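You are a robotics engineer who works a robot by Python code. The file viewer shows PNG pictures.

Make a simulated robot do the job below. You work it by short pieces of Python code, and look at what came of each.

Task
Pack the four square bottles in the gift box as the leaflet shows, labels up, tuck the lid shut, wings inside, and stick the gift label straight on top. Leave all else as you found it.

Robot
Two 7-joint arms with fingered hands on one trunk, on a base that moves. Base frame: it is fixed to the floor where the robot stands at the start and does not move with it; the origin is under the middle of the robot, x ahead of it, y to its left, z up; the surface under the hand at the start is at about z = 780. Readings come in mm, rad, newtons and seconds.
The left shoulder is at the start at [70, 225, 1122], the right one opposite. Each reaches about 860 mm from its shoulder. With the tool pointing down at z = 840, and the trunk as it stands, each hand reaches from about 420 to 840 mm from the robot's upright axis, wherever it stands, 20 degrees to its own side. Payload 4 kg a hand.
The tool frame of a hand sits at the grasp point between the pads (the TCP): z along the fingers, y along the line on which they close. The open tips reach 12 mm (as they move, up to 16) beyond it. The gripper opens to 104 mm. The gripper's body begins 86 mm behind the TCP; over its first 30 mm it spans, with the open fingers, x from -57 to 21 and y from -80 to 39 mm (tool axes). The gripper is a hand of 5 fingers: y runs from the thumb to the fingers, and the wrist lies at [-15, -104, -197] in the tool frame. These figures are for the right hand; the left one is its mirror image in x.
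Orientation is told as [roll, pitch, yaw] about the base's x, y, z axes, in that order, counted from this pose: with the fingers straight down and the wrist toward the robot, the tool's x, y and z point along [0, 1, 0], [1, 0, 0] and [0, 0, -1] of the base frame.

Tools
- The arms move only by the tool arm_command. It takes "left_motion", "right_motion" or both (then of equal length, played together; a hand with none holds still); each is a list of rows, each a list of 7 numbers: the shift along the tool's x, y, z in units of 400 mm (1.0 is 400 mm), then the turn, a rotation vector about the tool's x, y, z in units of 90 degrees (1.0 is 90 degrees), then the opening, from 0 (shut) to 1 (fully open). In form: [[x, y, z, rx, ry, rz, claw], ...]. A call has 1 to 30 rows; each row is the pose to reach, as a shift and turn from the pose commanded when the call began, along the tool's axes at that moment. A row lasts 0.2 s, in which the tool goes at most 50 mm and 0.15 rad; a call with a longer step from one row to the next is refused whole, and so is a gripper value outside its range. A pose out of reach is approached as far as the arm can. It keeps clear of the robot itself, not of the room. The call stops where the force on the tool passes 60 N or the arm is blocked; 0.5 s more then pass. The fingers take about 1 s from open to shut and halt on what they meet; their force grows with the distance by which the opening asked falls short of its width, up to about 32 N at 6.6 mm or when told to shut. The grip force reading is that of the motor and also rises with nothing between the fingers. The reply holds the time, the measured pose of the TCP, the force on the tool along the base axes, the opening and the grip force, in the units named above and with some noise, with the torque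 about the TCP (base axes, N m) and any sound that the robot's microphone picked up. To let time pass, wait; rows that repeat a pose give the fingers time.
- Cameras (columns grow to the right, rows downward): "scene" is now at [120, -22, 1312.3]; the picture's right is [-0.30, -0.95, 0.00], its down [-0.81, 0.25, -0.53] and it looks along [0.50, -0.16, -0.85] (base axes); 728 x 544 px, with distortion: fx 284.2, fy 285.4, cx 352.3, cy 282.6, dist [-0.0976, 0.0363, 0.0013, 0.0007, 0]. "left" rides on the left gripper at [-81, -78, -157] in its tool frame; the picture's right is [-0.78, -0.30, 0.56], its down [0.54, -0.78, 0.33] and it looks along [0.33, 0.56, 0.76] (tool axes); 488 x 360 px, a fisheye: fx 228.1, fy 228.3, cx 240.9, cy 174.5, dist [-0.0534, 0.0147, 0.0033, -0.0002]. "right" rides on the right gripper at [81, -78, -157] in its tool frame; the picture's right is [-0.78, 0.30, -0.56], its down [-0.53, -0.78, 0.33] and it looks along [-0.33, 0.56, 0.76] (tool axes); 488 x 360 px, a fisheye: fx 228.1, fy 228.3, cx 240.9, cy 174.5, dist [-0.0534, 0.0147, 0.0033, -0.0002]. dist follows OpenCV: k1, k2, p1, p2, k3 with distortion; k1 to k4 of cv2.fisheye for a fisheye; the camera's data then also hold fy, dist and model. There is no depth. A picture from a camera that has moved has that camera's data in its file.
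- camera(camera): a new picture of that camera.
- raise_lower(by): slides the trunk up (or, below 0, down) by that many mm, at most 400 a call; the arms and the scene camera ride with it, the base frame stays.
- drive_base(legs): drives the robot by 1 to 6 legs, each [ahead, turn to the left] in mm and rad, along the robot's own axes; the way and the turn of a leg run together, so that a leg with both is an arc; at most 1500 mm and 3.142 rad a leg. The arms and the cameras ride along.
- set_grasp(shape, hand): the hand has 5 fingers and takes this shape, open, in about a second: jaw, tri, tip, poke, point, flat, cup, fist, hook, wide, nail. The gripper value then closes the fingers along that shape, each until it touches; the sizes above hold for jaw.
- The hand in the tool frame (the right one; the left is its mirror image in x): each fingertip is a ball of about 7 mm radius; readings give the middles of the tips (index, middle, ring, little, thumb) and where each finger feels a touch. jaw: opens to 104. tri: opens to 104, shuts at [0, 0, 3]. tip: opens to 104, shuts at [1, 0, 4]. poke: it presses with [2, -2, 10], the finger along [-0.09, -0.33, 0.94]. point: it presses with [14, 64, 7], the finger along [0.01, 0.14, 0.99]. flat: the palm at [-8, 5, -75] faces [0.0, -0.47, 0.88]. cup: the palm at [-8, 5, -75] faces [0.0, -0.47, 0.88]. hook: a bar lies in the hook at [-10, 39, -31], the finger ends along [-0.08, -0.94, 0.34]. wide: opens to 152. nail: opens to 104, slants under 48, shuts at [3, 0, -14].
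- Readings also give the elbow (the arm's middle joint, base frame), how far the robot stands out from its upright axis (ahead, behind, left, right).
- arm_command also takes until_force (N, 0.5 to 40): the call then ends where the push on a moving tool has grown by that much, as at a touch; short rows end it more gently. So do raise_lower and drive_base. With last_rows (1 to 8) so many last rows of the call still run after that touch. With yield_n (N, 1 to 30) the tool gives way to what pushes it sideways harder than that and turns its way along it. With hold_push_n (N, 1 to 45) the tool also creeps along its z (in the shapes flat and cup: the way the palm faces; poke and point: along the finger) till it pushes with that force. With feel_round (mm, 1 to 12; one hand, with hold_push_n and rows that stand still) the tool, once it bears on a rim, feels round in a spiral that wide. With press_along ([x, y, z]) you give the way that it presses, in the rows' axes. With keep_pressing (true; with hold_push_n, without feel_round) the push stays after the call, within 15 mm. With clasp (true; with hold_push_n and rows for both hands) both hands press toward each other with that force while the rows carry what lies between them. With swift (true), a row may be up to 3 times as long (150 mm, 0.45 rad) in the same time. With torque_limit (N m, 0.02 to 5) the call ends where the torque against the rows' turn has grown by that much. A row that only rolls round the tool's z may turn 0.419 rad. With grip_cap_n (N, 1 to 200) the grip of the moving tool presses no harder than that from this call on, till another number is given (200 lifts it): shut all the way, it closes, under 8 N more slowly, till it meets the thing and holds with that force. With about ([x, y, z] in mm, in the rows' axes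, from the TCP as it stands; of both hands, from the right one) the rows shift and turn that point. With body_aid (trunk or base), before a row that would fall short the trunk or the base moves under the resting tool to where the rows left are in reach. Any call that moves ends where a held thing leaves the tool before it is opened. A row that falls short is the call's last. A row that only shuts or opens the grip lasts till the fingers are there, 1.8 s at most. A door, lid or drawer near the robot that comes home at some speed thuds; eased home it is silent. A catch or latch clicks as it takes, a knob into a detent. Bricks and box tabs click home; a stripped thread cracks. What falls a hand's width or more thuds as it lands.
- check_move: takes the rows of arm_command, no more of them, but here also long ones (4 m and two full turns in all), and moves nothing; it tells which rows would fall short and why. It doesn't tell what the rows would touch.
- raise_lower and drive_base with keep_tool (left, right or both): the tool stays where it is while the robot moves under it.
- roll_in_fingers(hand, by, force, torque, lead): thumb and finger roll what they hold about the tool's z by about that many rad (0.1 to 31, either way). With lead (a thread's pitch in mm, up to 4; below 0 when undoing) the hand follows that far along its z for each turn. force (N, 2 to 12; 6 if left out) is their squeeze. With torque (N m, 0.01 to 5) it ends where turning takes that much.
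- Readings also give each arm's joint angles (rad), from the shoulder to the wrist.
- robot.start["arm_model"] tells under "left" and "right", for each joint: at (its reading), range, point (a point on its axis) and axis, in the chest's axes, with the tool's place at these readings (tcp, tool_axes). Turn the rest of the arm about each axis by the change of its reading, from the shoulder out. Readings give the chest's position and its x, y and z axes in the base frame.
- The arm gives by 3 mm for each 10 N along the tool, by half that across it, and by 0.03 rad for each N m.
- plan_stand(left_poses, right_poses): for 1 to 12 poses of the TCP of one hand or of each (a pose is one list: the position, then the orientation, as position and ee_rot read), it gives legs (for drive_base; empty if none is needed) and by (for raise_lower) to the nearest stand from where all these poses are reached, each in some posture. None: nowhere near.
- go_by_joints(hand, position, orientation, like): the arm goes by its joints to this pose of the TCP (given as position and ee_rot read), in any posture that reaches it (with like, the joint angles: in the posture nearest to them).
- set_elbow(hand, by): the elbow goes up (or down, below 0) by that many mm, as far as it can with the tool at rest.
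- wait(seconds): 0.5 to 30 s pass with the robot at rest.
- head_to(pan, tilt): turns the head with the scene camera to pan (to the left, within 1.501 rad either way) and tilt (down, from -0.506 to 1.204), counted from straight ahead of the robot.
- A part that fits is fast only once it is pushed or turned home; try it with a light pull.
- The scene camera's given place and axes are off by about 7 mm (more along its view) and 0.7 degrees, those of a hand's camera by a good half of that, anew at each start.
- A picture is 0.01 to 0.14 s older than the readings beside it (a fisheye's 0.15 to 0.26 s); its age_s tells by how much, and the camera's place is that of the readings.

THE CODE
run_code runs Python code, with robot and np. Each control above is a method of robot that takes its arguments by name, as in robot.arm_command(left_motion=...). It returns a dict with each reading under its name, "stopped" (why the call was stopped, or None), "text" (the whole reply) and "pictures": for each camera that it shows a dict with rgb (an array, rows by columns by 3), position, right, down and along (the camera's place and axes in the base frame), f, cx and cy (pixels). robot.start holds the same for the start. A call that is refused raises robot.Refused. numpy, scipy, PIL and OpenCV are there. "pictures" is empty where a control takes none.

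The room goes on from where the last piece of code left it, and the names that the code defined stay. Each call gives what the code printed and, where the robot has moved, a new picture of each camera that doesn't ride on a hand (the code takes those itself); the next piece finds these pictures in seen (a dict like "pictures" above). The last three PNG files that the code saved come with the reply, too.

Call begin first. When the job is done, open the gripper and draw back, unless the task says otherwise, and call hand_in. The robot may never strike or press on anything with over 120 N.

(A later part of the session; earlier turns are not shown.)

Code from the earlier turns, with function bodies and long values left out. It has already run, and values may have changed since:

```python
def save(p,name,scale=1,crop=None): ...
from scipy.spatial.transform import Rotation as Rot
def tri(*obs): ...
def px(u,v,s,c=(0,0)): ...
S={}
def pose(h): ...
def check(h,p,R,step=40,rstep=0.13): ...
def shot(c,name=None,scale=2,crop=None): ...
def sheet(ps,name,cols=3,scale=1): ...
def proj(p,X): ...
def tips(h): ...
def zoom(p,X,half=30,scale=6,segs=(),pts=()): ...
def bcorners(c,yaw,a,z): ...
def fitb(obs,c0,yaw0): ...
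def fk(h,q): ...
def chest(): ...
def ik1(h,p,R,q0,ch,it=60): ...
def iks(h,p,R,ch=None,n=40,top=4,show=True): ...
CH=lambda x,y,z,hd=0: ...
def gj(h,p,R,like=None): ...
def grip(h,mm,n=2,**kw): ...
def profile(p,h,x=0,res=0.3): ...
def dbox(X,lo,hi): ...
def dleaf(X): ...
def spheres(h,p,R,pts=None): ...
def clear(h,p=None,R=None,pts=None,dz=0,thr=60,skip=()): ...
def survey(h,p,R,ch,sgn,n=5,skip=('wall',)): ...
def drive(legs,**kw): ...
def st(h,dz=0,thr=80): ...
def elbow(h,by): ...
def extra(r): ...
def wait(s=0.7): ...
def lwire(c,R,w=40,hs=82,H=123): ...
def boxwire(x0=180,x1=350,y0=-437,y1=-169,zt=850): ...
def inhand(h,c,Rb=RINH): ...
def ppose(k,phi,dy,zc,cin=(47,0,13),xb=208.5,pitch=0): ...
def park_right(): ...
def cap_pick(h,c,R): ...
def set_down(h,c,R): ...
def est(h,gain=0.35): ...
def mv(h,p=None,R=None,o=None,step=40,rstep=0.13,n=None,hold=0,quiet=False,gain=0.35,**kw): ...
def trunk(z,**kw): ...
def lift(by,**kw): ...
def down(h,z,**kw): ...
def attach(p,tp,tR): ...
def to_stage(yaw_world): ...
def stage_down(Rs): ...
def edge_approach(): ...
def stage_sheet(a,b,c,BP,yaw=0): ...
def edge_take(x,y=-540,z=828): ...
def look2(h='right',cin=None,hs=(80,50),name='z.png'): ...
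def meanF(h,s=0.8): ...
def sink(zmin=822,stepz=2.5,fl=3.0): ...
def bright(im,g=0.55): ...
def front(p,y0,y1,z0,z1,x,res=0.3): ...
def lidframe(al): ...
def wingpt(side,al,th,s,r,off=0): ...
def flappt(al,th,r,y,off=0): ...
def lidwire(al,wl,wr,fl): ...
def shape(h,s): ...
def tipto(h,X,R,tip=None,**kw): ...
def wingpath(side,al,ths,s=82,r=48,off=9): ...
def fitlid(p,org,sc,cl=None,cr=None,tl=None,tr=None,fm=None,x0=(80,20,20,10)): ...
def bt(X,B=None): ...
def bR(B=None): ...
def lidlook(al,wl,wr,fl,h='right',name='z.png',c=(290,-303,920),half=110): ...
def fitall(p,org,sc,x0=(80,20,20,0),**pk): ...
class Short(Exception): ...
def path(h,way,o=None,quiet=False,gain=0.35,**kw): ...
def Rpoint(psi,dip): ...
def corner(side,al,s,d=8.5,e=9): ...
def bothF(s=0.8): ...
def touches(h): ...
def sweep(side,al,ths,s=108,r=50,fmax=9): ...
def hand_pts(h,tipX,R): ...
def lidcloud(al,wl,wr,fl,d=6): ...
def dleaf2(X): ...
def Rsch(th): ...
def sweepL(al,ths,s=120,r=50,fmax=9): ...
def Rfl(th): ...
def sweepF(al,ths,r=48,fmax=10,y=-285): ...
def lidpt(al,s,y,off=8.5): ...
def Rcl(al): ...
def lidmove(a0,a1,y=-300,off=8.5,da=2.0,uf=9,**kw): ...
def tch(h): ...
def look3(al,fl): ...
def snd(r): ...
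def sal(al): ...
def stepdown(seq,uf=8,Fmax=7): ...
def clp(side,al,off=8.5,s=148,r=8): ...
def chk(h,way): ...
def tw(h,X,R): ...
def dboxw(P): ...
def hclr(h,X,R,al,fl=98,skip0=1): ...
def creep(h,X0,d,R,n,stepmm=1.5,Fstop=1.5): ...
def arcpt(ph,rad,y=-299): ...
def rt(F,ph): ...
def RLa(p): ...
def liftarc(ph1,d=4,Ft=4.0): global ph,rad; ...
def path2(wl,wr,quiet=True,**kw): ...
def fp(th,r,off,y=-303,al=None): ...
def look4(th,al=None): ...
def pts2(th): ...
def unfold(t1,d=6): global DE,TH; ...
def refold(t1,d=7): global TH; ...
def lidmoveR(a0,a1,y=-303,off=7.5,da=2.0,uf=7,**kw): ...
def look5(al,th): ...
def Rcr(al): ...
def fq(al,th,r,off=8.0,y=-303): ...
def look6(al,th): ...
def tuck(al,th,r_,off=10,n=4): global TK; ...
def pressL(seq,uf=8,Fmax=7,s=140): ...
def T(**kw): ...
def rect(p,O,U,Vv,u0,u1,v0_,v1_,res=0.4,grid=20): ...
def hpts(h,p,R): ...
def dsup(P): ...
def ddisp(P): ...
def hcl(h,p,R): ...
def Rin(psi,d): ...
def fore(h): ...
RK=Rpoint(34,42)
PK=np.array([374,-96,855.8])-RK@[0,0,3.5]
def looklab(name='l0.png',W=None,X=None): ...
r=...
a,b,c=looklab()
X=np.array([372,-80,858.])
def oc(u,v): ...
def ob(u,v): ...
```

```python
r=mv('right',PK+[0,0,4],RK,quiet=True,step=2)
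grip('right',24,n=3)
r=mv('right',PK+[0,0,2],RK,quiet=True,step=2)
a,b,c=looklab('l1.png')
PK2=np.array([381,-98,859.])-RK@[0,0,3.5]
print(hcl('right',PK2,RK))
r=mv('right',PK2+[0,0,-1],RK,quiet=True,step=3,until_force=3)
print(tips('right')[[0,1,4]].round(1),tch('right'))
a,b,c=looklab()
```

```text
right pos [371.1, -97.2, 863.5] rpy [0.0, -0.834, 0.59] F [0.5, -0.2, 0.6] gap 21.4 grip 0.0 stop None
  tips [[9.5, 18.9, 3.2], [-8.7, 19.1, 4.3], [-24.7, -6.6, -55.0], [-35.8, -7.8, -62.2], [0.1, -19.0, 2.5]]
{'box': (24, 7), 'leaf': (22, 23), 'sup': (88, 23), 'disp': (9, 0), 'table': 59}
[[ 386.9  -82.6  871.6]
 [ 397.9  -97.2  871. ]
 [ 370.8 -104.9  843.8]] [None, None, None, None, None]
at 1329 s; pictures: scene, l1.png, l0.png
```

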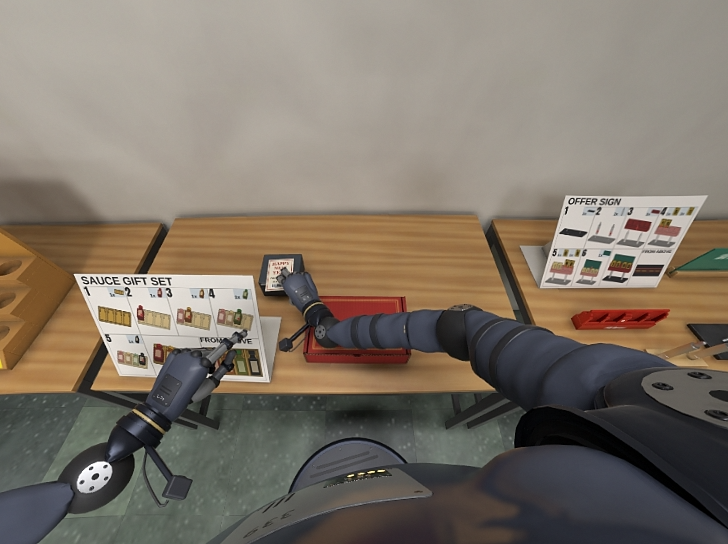

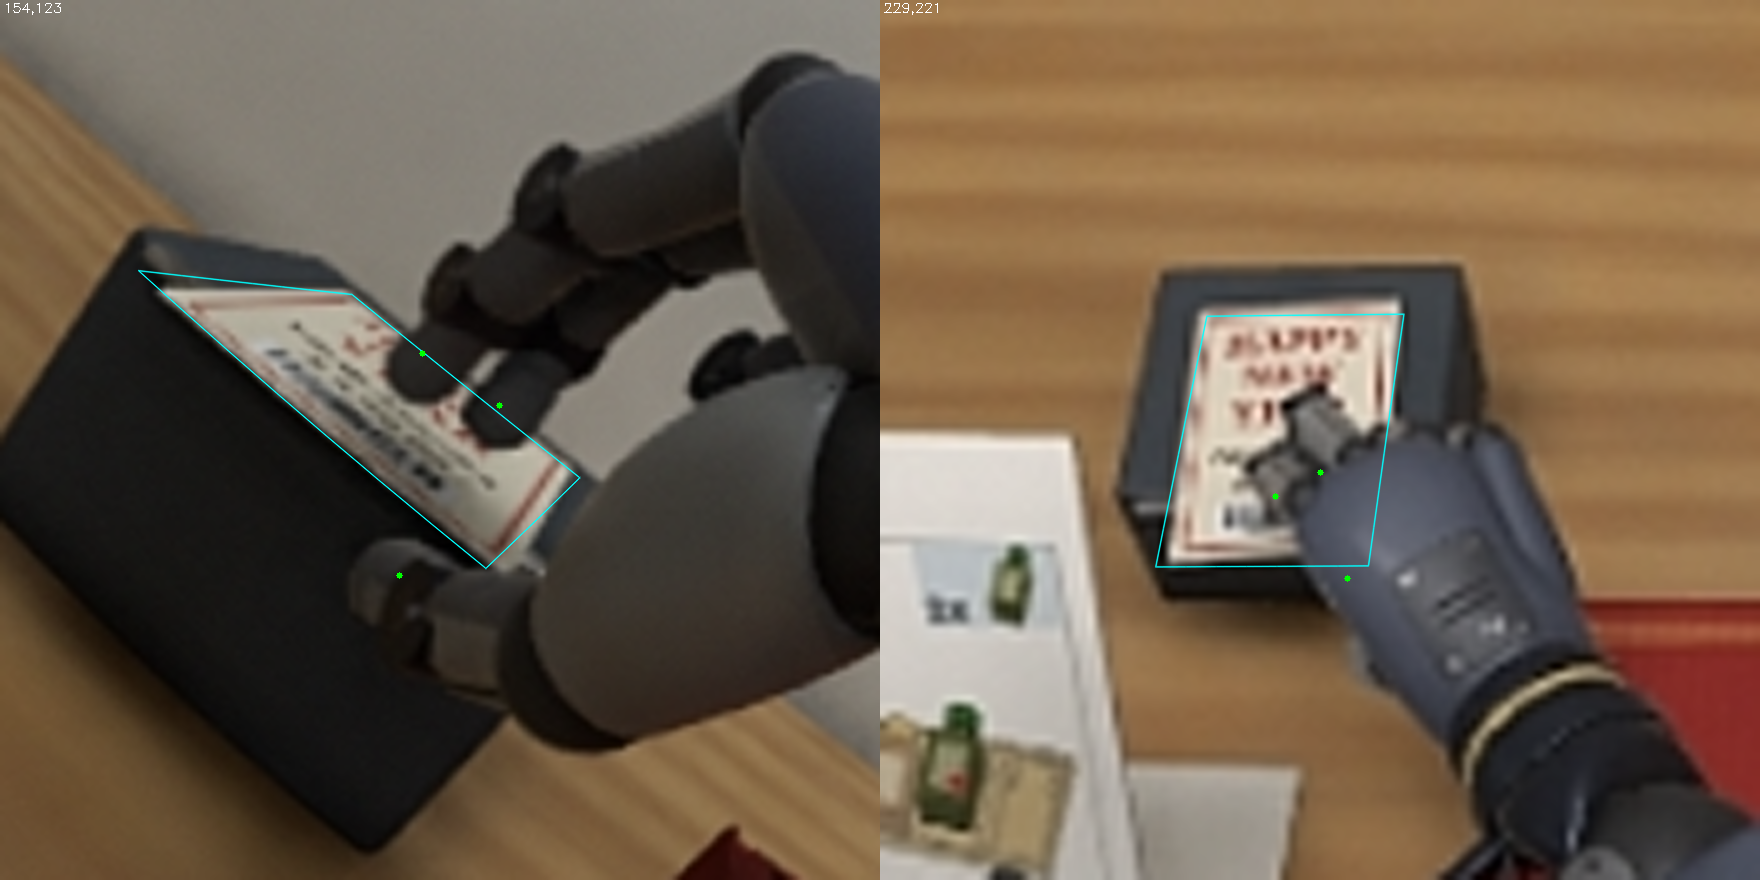

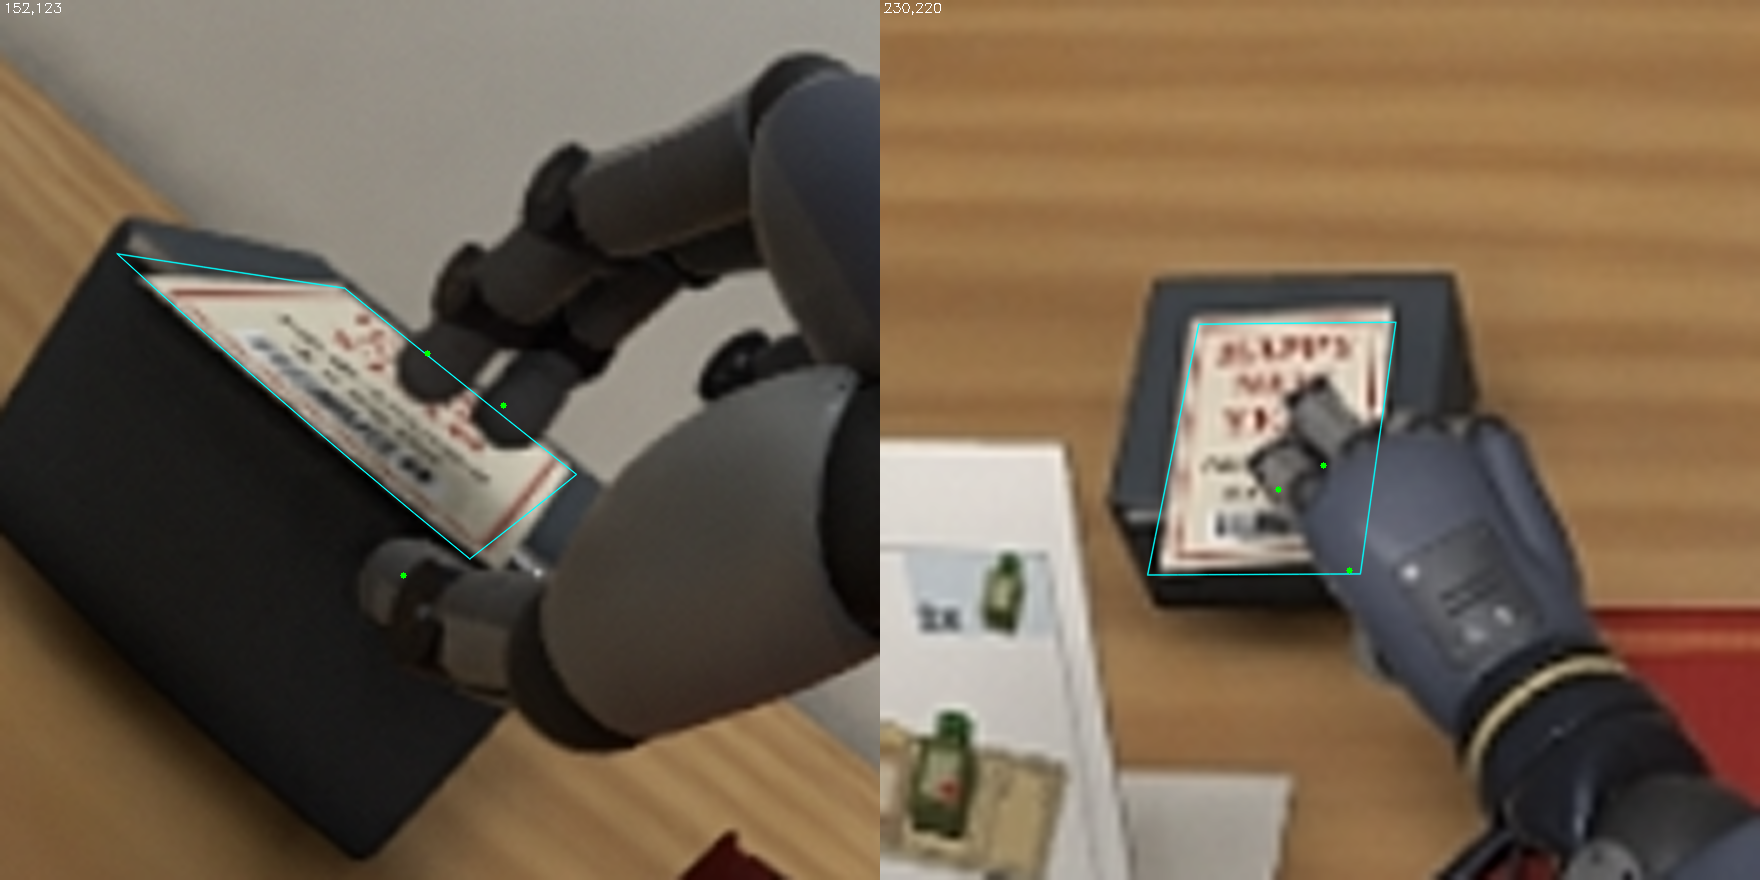

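```python
r=mv('right',PK2+[1.5,1,0],RK,quiet=True,step=3,until_force=3)
grip('right',12,n=2)
r=grip('right',0,n=4,grip_cap_n=10)
print(tips('right')[[0,1,4]].round(1),tch('right'),bothF()[1])
a,b,c=looklab()
save(np.hstack([a['rgb'],c['rgb']]),'l2.png',2)
```

```text
right pos [380.8, -98.4, 861.8] rpy [0.001, -0.842, 0.596] F [-0.2, 0.1, 0.7] gap 12.3 grip 0.0 stop None
  tips [[8.4, 13.1, 3.8], [-9.4, 14.1, 3.1], [-24.7, -6.6, -55.0], [-35.8, -7.8, -62.2], [0.2, -13.8, 3.0]]
  >> right_touch: [[8.8, 3.2, 7.1], [-5.1, 8.2, 11.7], -, -, [0.6, -7.5, -5.0]]
right pos [380.2, -99.4, 863.5] rpy [0.001, -0.847, 0.595] F [-0.4, 0.4, 1.3] gap 2.5 grip 9.7 stop None
  tips [[8.8, 8.2, 3.9], [-9.6, 9.8, 5.2], [-23.6, -6.5, -61.2], [-35.8, -8.2, -66.5], [-1.2, -9.4, 2.9]]
[[ 382.2  -87.4  867.1]
 [ 394.2 -101.5  867.4]
 [ 377.5 -102.7  854.5]] [[8.8, 3.2, 7.1], [-5.1, 8.2, 11.7], None, None, [0.6, -7.5, -5.0]] [-0.01  0.26  1.76]
at 1333 s; pictures: scene, l0.png, l2.png
```

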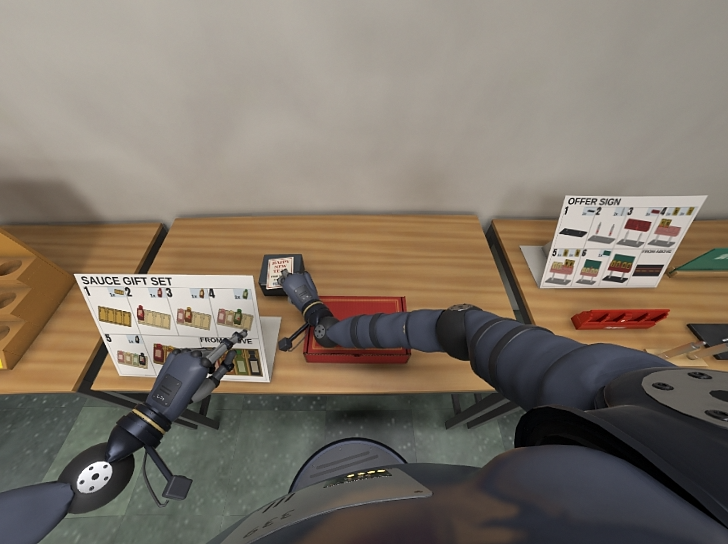

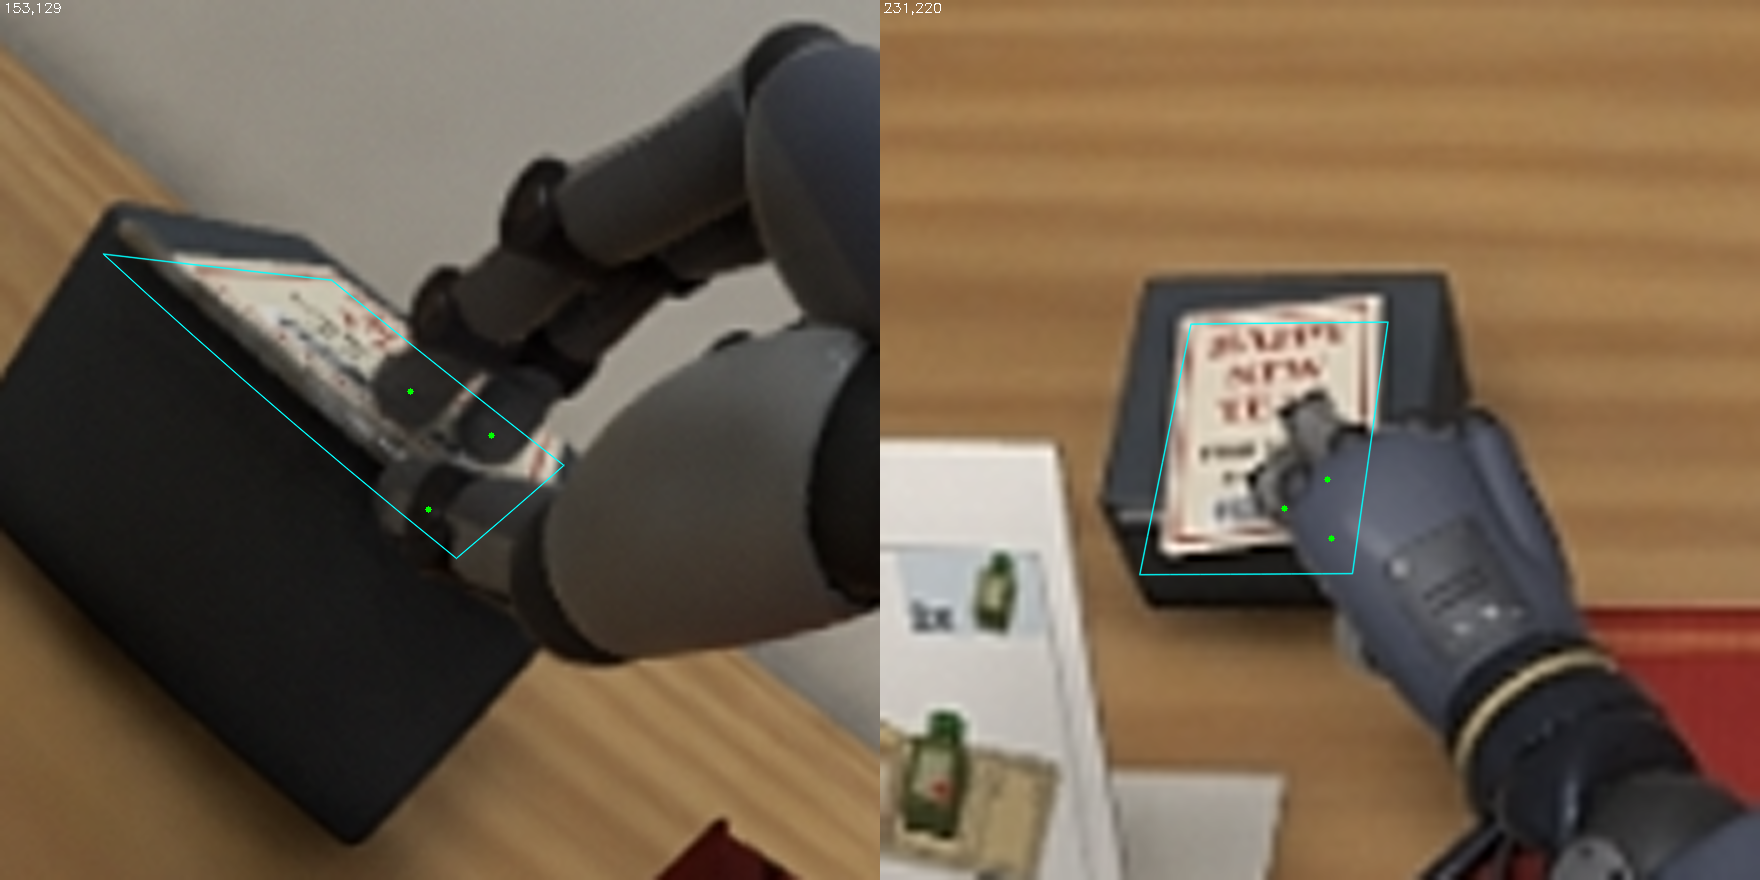

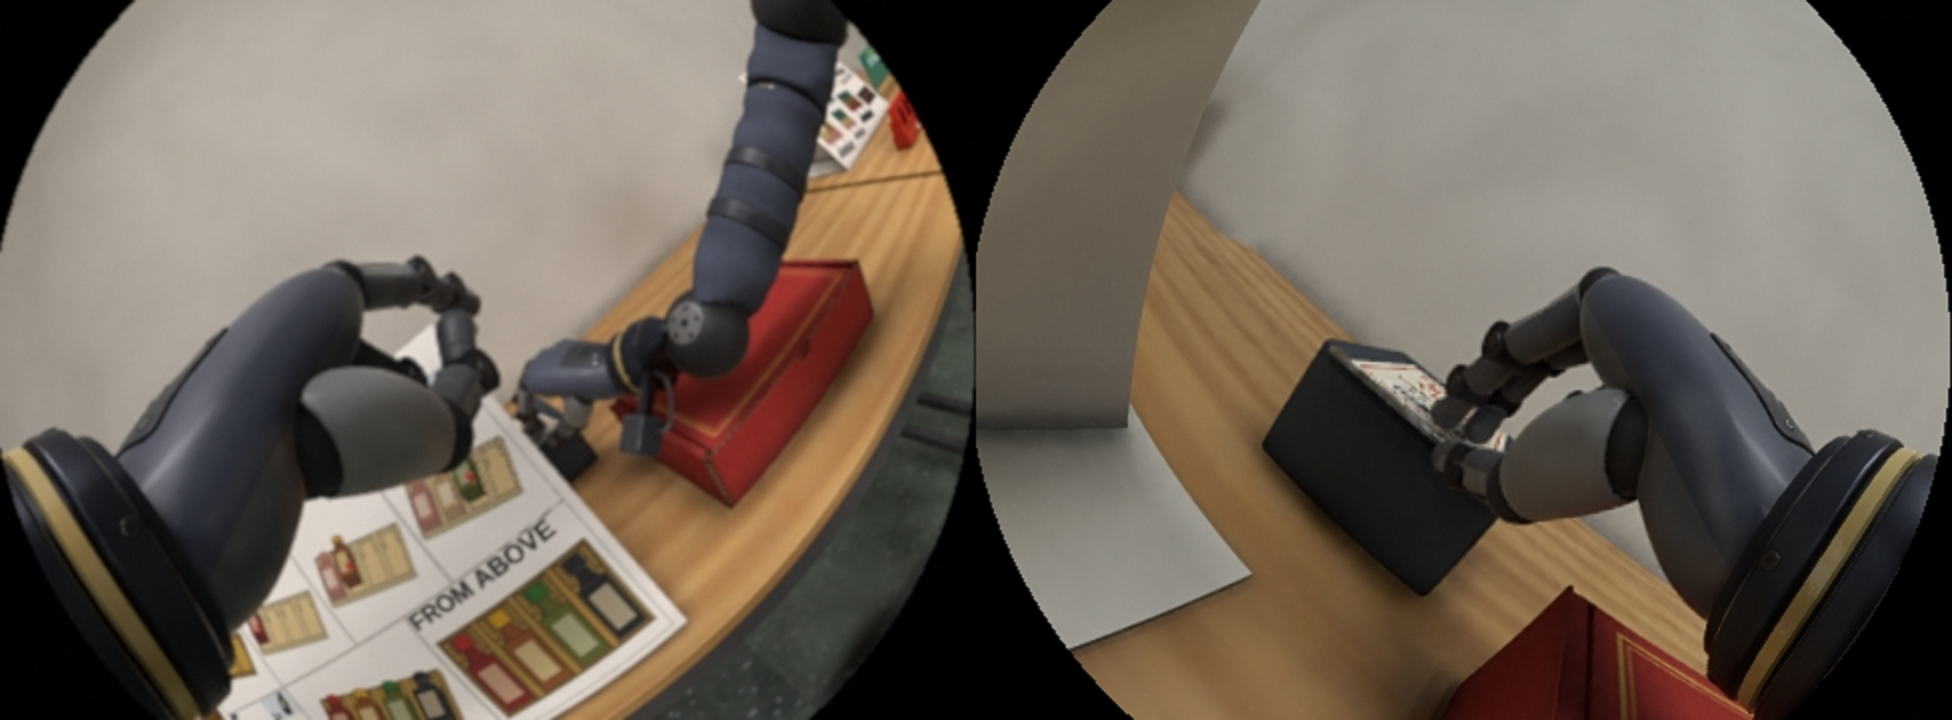

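```python
P0=PK2+[1.5,1,0]
def liftlab(dzs):
    for dz in dzs:
        dx=105-np.sqrt(105**2-min(dz,70)**2)
        r=mv('right',P0+[dx,0,dz],RK,quiet=True,step=3,until_force=4); F=bothF(0.6)[1]
        print(dz,r['stopped'],S['right_finger_gap'],S['right_gripper_force'],tch('right'),F,snd(r))
        if r['stopped'] or tch('right')[4] is None: break
liftlab([6,12,20,28])
a,b,c=looklab()
```

```text
6 None 2.4 10.0 [[9.1, 4.5, 6.8], [-5.1, 7.2, 12.2], None, None, [-1.1, -5.5, -4.5]] [-0.16  0.72  1.32] []
12 None 2.3 10.6 [[9.1, 2.8, 5.9], [-5.4, 5.9, 11.1], None, None, [0.0, -4.8, -6.4]] [-0.57 -0.41  1.27] []
20 None 1.9 10.0 [[8.2, 1.9, 6.3], [-5.5, 3.9, 9.2], None, None, [-0.1, -5.3, -6.1]] [-0.02  0.37  0.99] []
28 None 2.8 10.1 [[8.1, 2.1, 5.2], [-7.0, 2.9, 6.4], None, None, [-0.2, -3.8, -4.9]] [0.33 0.06 0.42] []
at 1340 s; pictures: scene, l0.png
```

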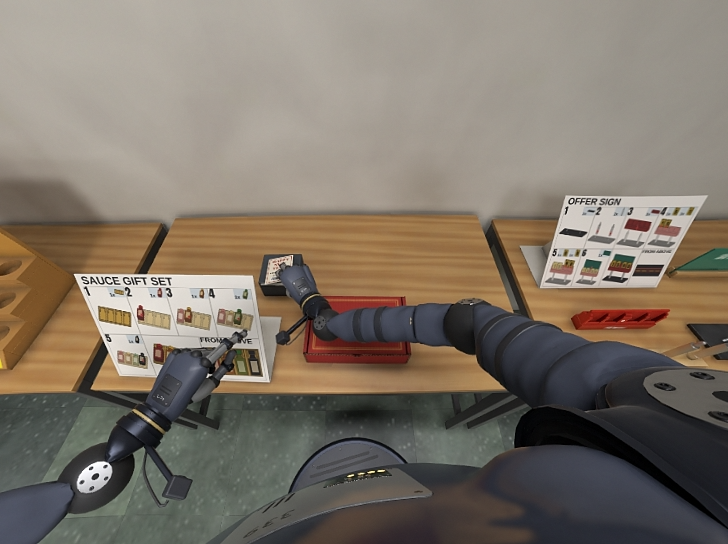

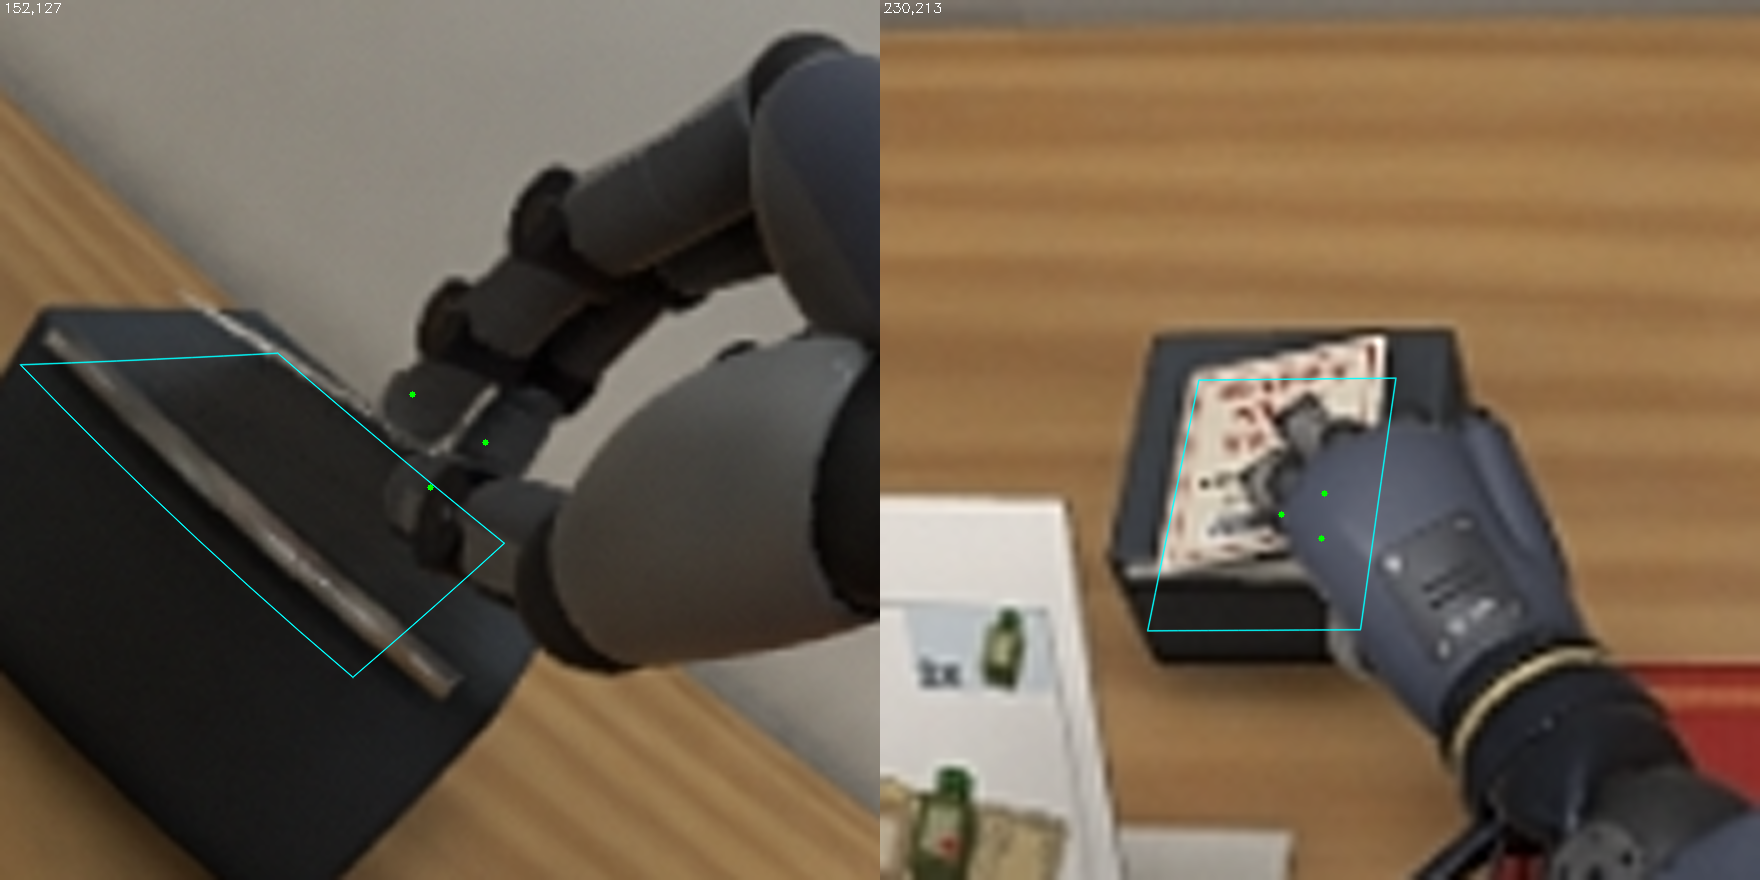

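```python
liftlab([36,44,52,62,75])
print(hcl('right',*pose('right')))
a,b,c=looklab(W=[])
save(np.hstack([a['rgb'],c['rgb']]),'l2.png',2)
```

```text
36 None 2.8 9.3 [[8.0, 1.9, 4.7], [-8.1, 0.4, 5.0], None, None, [-0.2, -2.9, -2.1]] [-0.03 -0.23  0.7 ] []
44 None 2.1 9.8 [[9.8, 1.0, 3.7], [-9.1, 1.2, 4.8], None, None, [0.3, -1.6, 0.3]] [-0.08 -0.04  0.03] []
52 None 2.1 9.7 [[8.9, 0.6, 4.2], [-8.9, 0.9, 3.7], None, None, [0.2, -1.1, 1.0]] [-0.2  -0.08  0.24] []
62 None 1.9 10.6 [[9.8, 1.2, 3.2], [-9.5, 1.0, 4.4], None, None, [-0.5, -0.3, 1.3]] [0.11 0.   0.07] []
75 None 1.9 10.2 [[9.1, 1.0, 3.2], [-8.6, 1.6, 3.4], None, None, [-0.1, 0.1, 2.4]] [0.12 0.16 0.2 ] []
{'box': (87, 3), 'leaf': (27, 23), 'sup': (87, 23), 'disp': (57, 0), 'table': 132}
at 1350 s; pictures: scene, l0.png, l2.png
```

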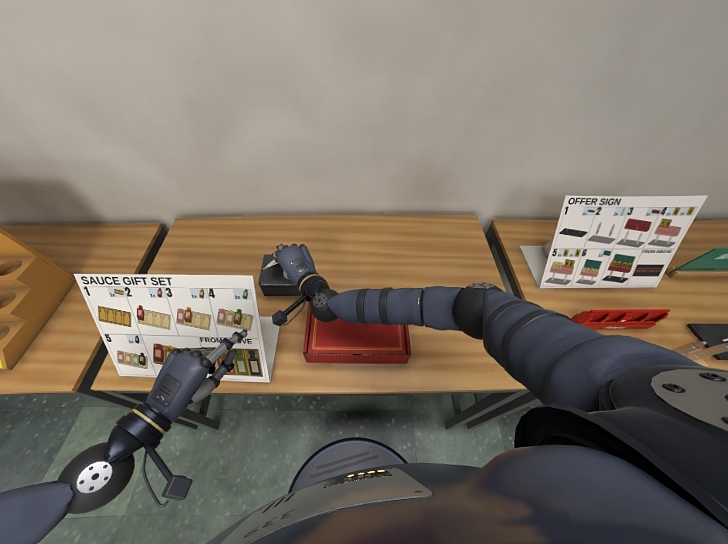

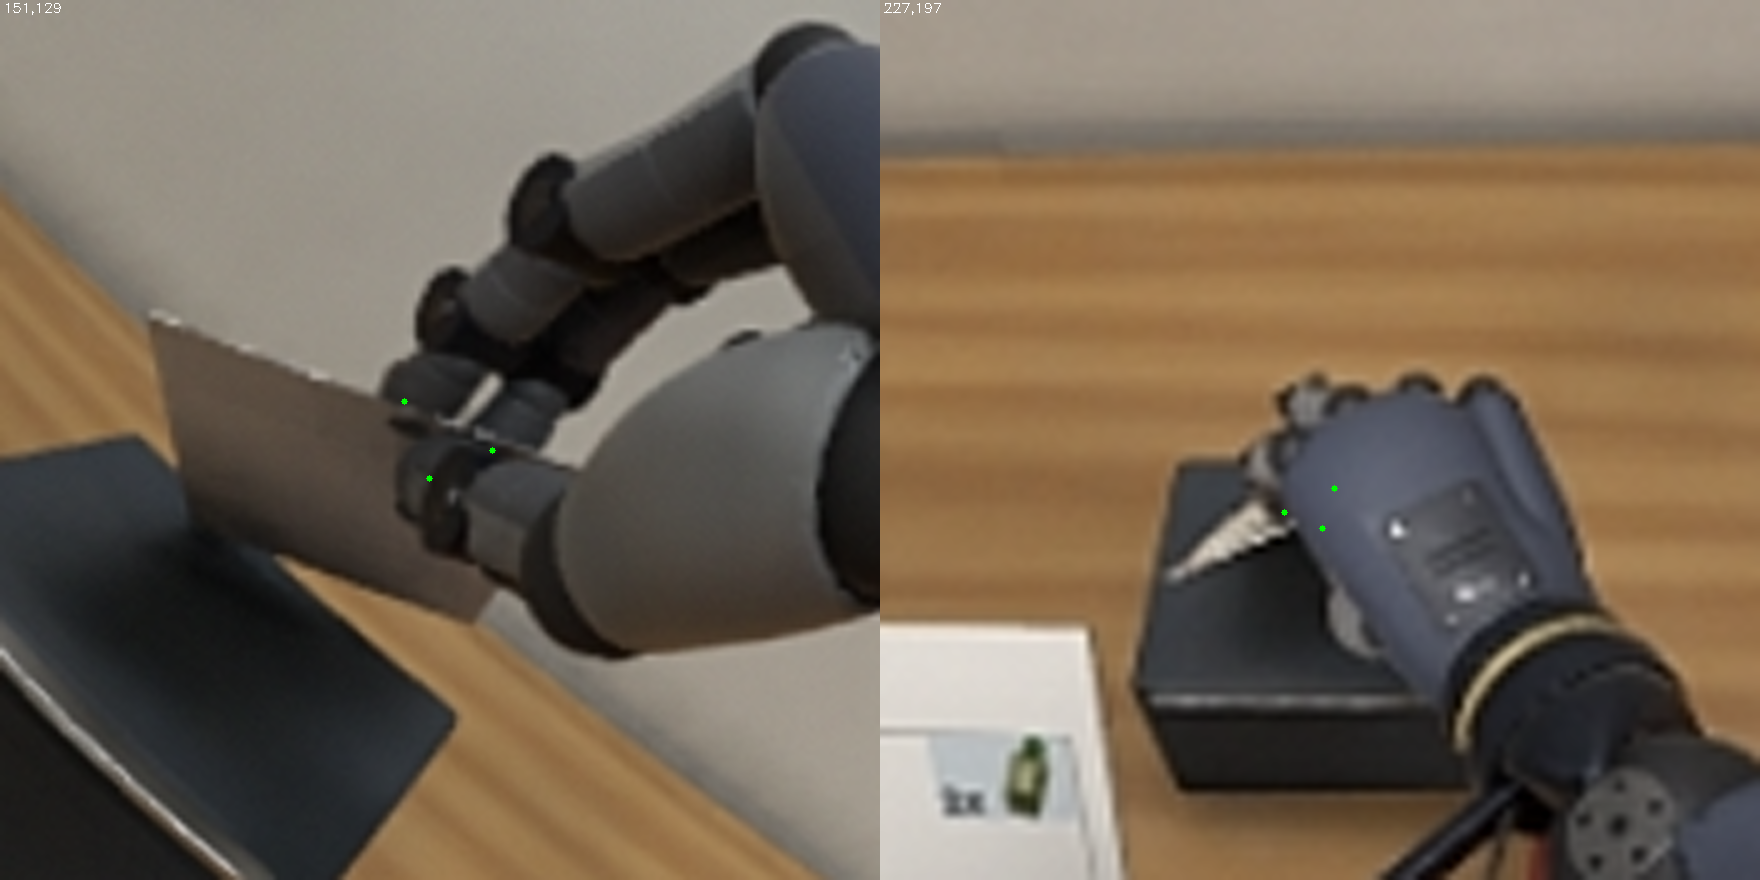

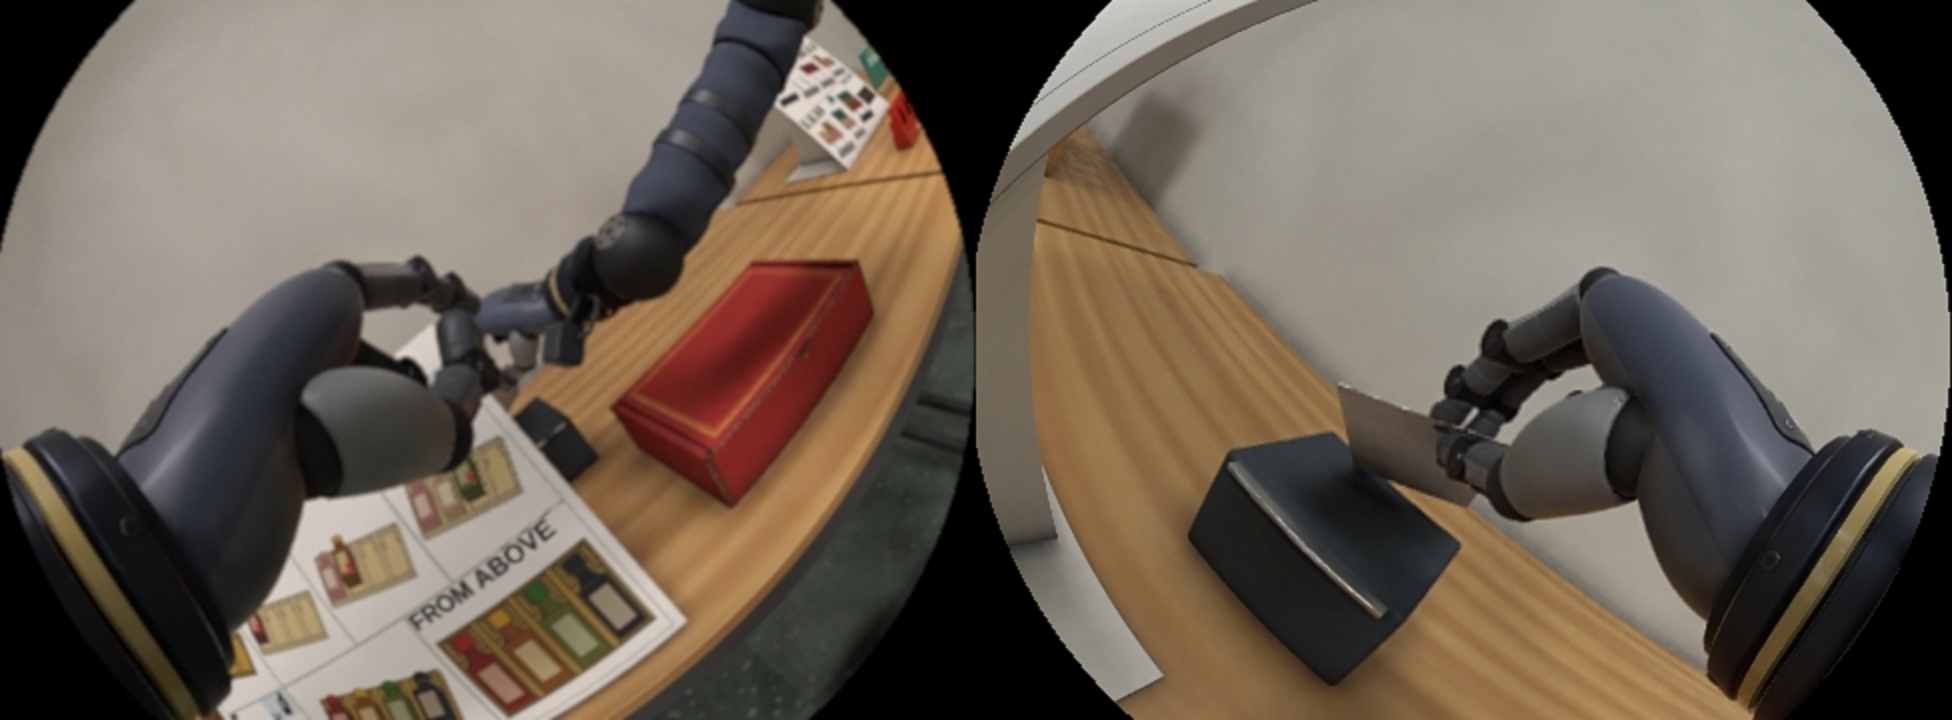

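```python
p,R=est('right')
mv('right',p+[0,-5,30],RK,quiet=True,step=6)
mv('right',p+[-30,-90,45],RK,quiet=True,step=15); print(tch('right'))
RM1=Rpoint(28,15)
print(check('right',[330,-290,975],RM1).split('\n')[0])
mv('right',[330,-290,975],RM1,quiet=True,step=15,rstep=0.06); print(tch('right'),fore('right'),S['right_joint angles'])
mv('left',*tw('left',[190,-150,1040],Rpoint(-35,60)),quiet=True); st('left')
bothF(0.8)
b=shot('scene'); a=shot('left'); c=shot('right'); pt,Rt=pose('right')
X=pt+Rt@[-10,0,50]
sheet([zoom(c,X,88,5),zoom(b,X,55,8)],'l0.png',2)
sheet([zoom(a,X,88,5)],'l1.png',1)
```

```text
[[8.8, 0.4, 3.2], [-8.7, 0.7, 2.7], None, None, [0.6, 0.2, 2.1]]
every row is in reach
[[9.2, 1.3, 3.5], [-8.3, 0.1, 3.1], None, None, [-0.6, -0.2, 1.2]] {'box': 66, 'leaf': 327, 'table': 128, 'elbow': array([  94., -654., 1108.])} [0.517, 0.693, -1.541, 1.564, -1.613, -1.297, 2.379]
  q [0.827, 1.127, -1.604, 2.257, -0.41, -0.37, 1.398] elbow [-163.7, 245.6, 1231.6] chest z 1340.2 {'leaf': ('fing3', 79)}
at 1358 s; pictures: scene, l0.png, l1.png
```

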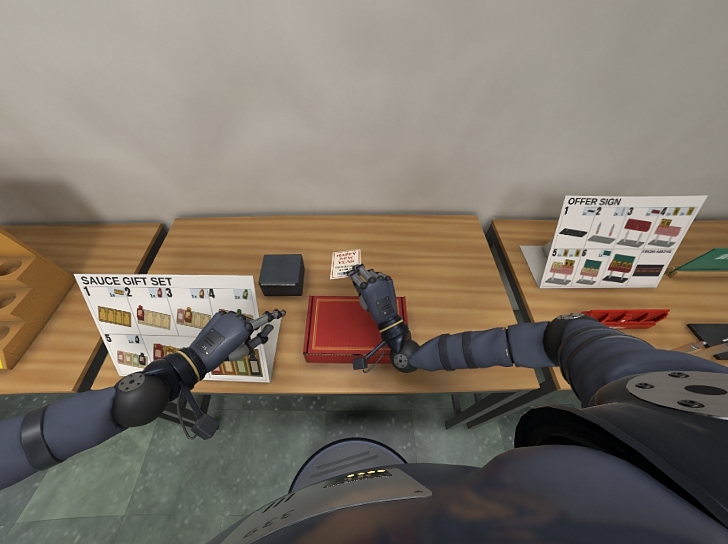

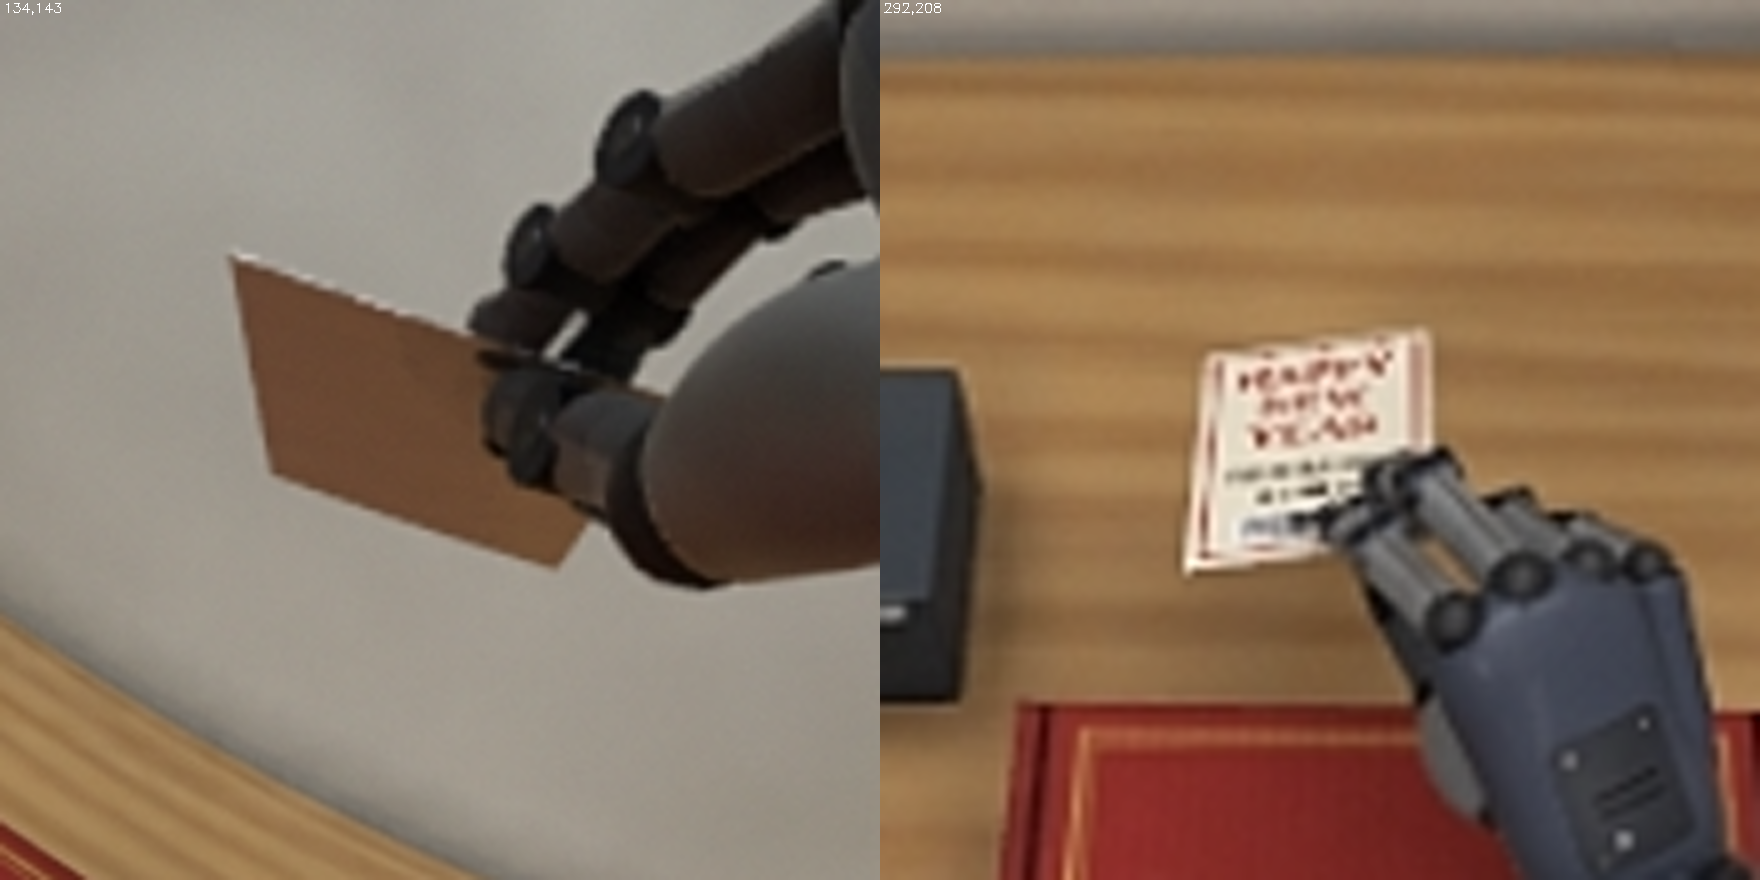

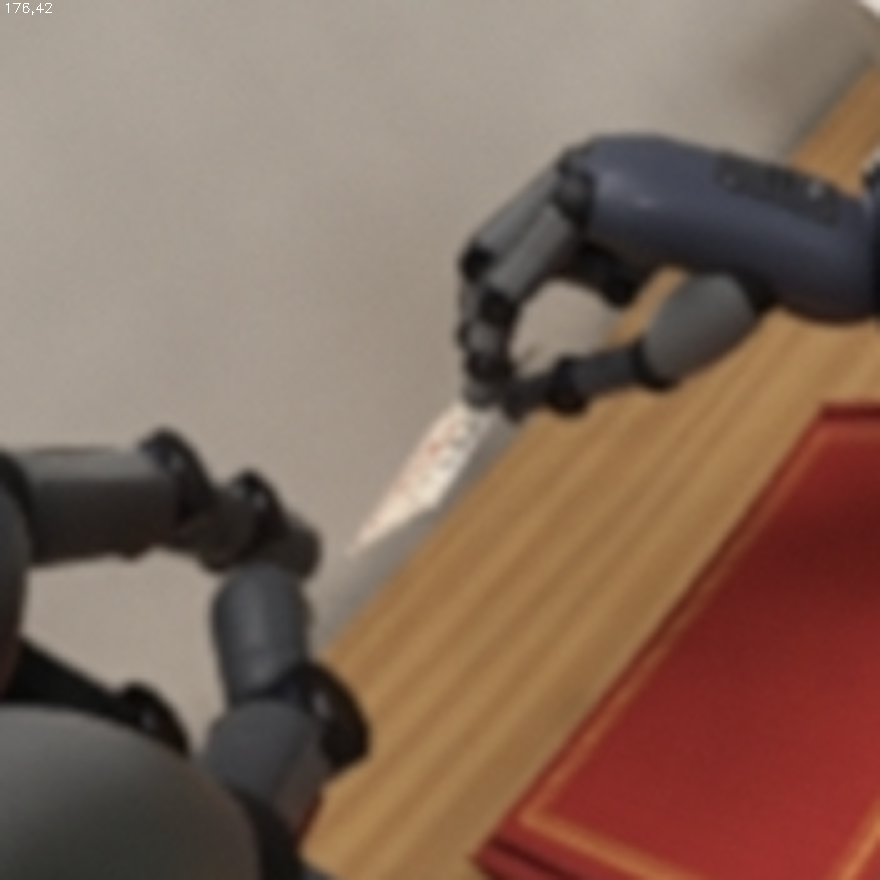

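```python
from scipy.optimize import least_squares
LW,LLn=76.4,114.5
LC=dict(NL=[-LLn/2,LW/2,0],NR=[-LLn/2,-LW/2,0],FR=[LLn/2,-LW/2,0],FL=[LLn/2,LW/2,0])
def fitlab(ob,X0,R0):
    def f(z):
        R=Rot.from_rotvec(z[3:]).as_matrix()@R0
        return np.concatenate([(np.array(proj(p,(z[:3]+R@LC[k])[None]))[0][:2]-[u,v])*w for k,p,u,v,w in ob])
    s=least_squares(f,np.r_[X0,0,0,0]); print('res',s.fun.round(2))
    return s.x[:3],Rot.from_rotvec(s.x[3:]).as_matrix()@R0
ob=[('NL',c,*px(230,256,5,(134,143)),1),('FL',c,*px(271,472,5,(134,143)),1),('FR',c,*px(557,571,5,(134,143)),1),
    ('NL',b,*px(1184-880,577,8,(292,208)),1),('FL',b,*px(1206-880,353,8,(292,208)),1),('FR',b,*px(1429-880,328,8,(292,208)),1),
    ('FL',a,*px(349,557,5,(176,42)),.5),('NL',a,*px(437,507,5,(176,42)),.5)]
Xl,Rl=fitlab(ob,X,np.eye(3))
pt,Rt=est('right')
LT=Rt.T@(Xl-pt); LR=Rt.T@Rl
print('centre',Xl.round(1),'rpy',Rot.from_matrix(Rl).as_euler('xyz',degrees=True).round(1))
print('in tool',LT.round(1)); print(LR.round(3))
for k in LC: print(k,(LT+LR@LC[k]).round(1))
for nm,t in zip(('index','middle','thumb'),([9,1,3.5],[-8.5,0.5,3.2],[0,0,1.8])): print(nm,(LR.T@(np.array(t)-LT)-LC['NR']).round(1))
def labw(X,R): return np.array([X+R@LC[k] for k in ('NL','NR','FR','FL','NL')])
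W=[labw(Xl,Rl)]
sheet([zoom(c,X,88,5,segs=W),zoom(b,X,55,8,segs=W)],'l0.png',2)
```

```text
res [-0.21  0.11  0.09 -0.06  0.02 -0.1   0.32 -0.56 -0.07  0.49 -0.09  0.26 -0.27 -0.2   0.   -0.34]
centre [ 379.  -273.5  958.7] rpy [-7.8 14.7 -0.1]
in tool [-8.5 -2.6 53.4]
[[-0.456  0.89   0.002]
 [-0.022 -0.014  1.   ]
 [ 0.89   0.456  0.026]]
NL [51.6 -1.8 19.9]
NR [-16.4  -0.8 -14.9]
FR [-68.5  -3.3  87. ]
FL [ -0.5  -4.3 121.8]
index [ 4.8 30.9  2.3]
middle [12.5 15.2  1.8]
thumb [ 7.4 22.2  1.2]
at 1358 s; pictures: l0.png
```

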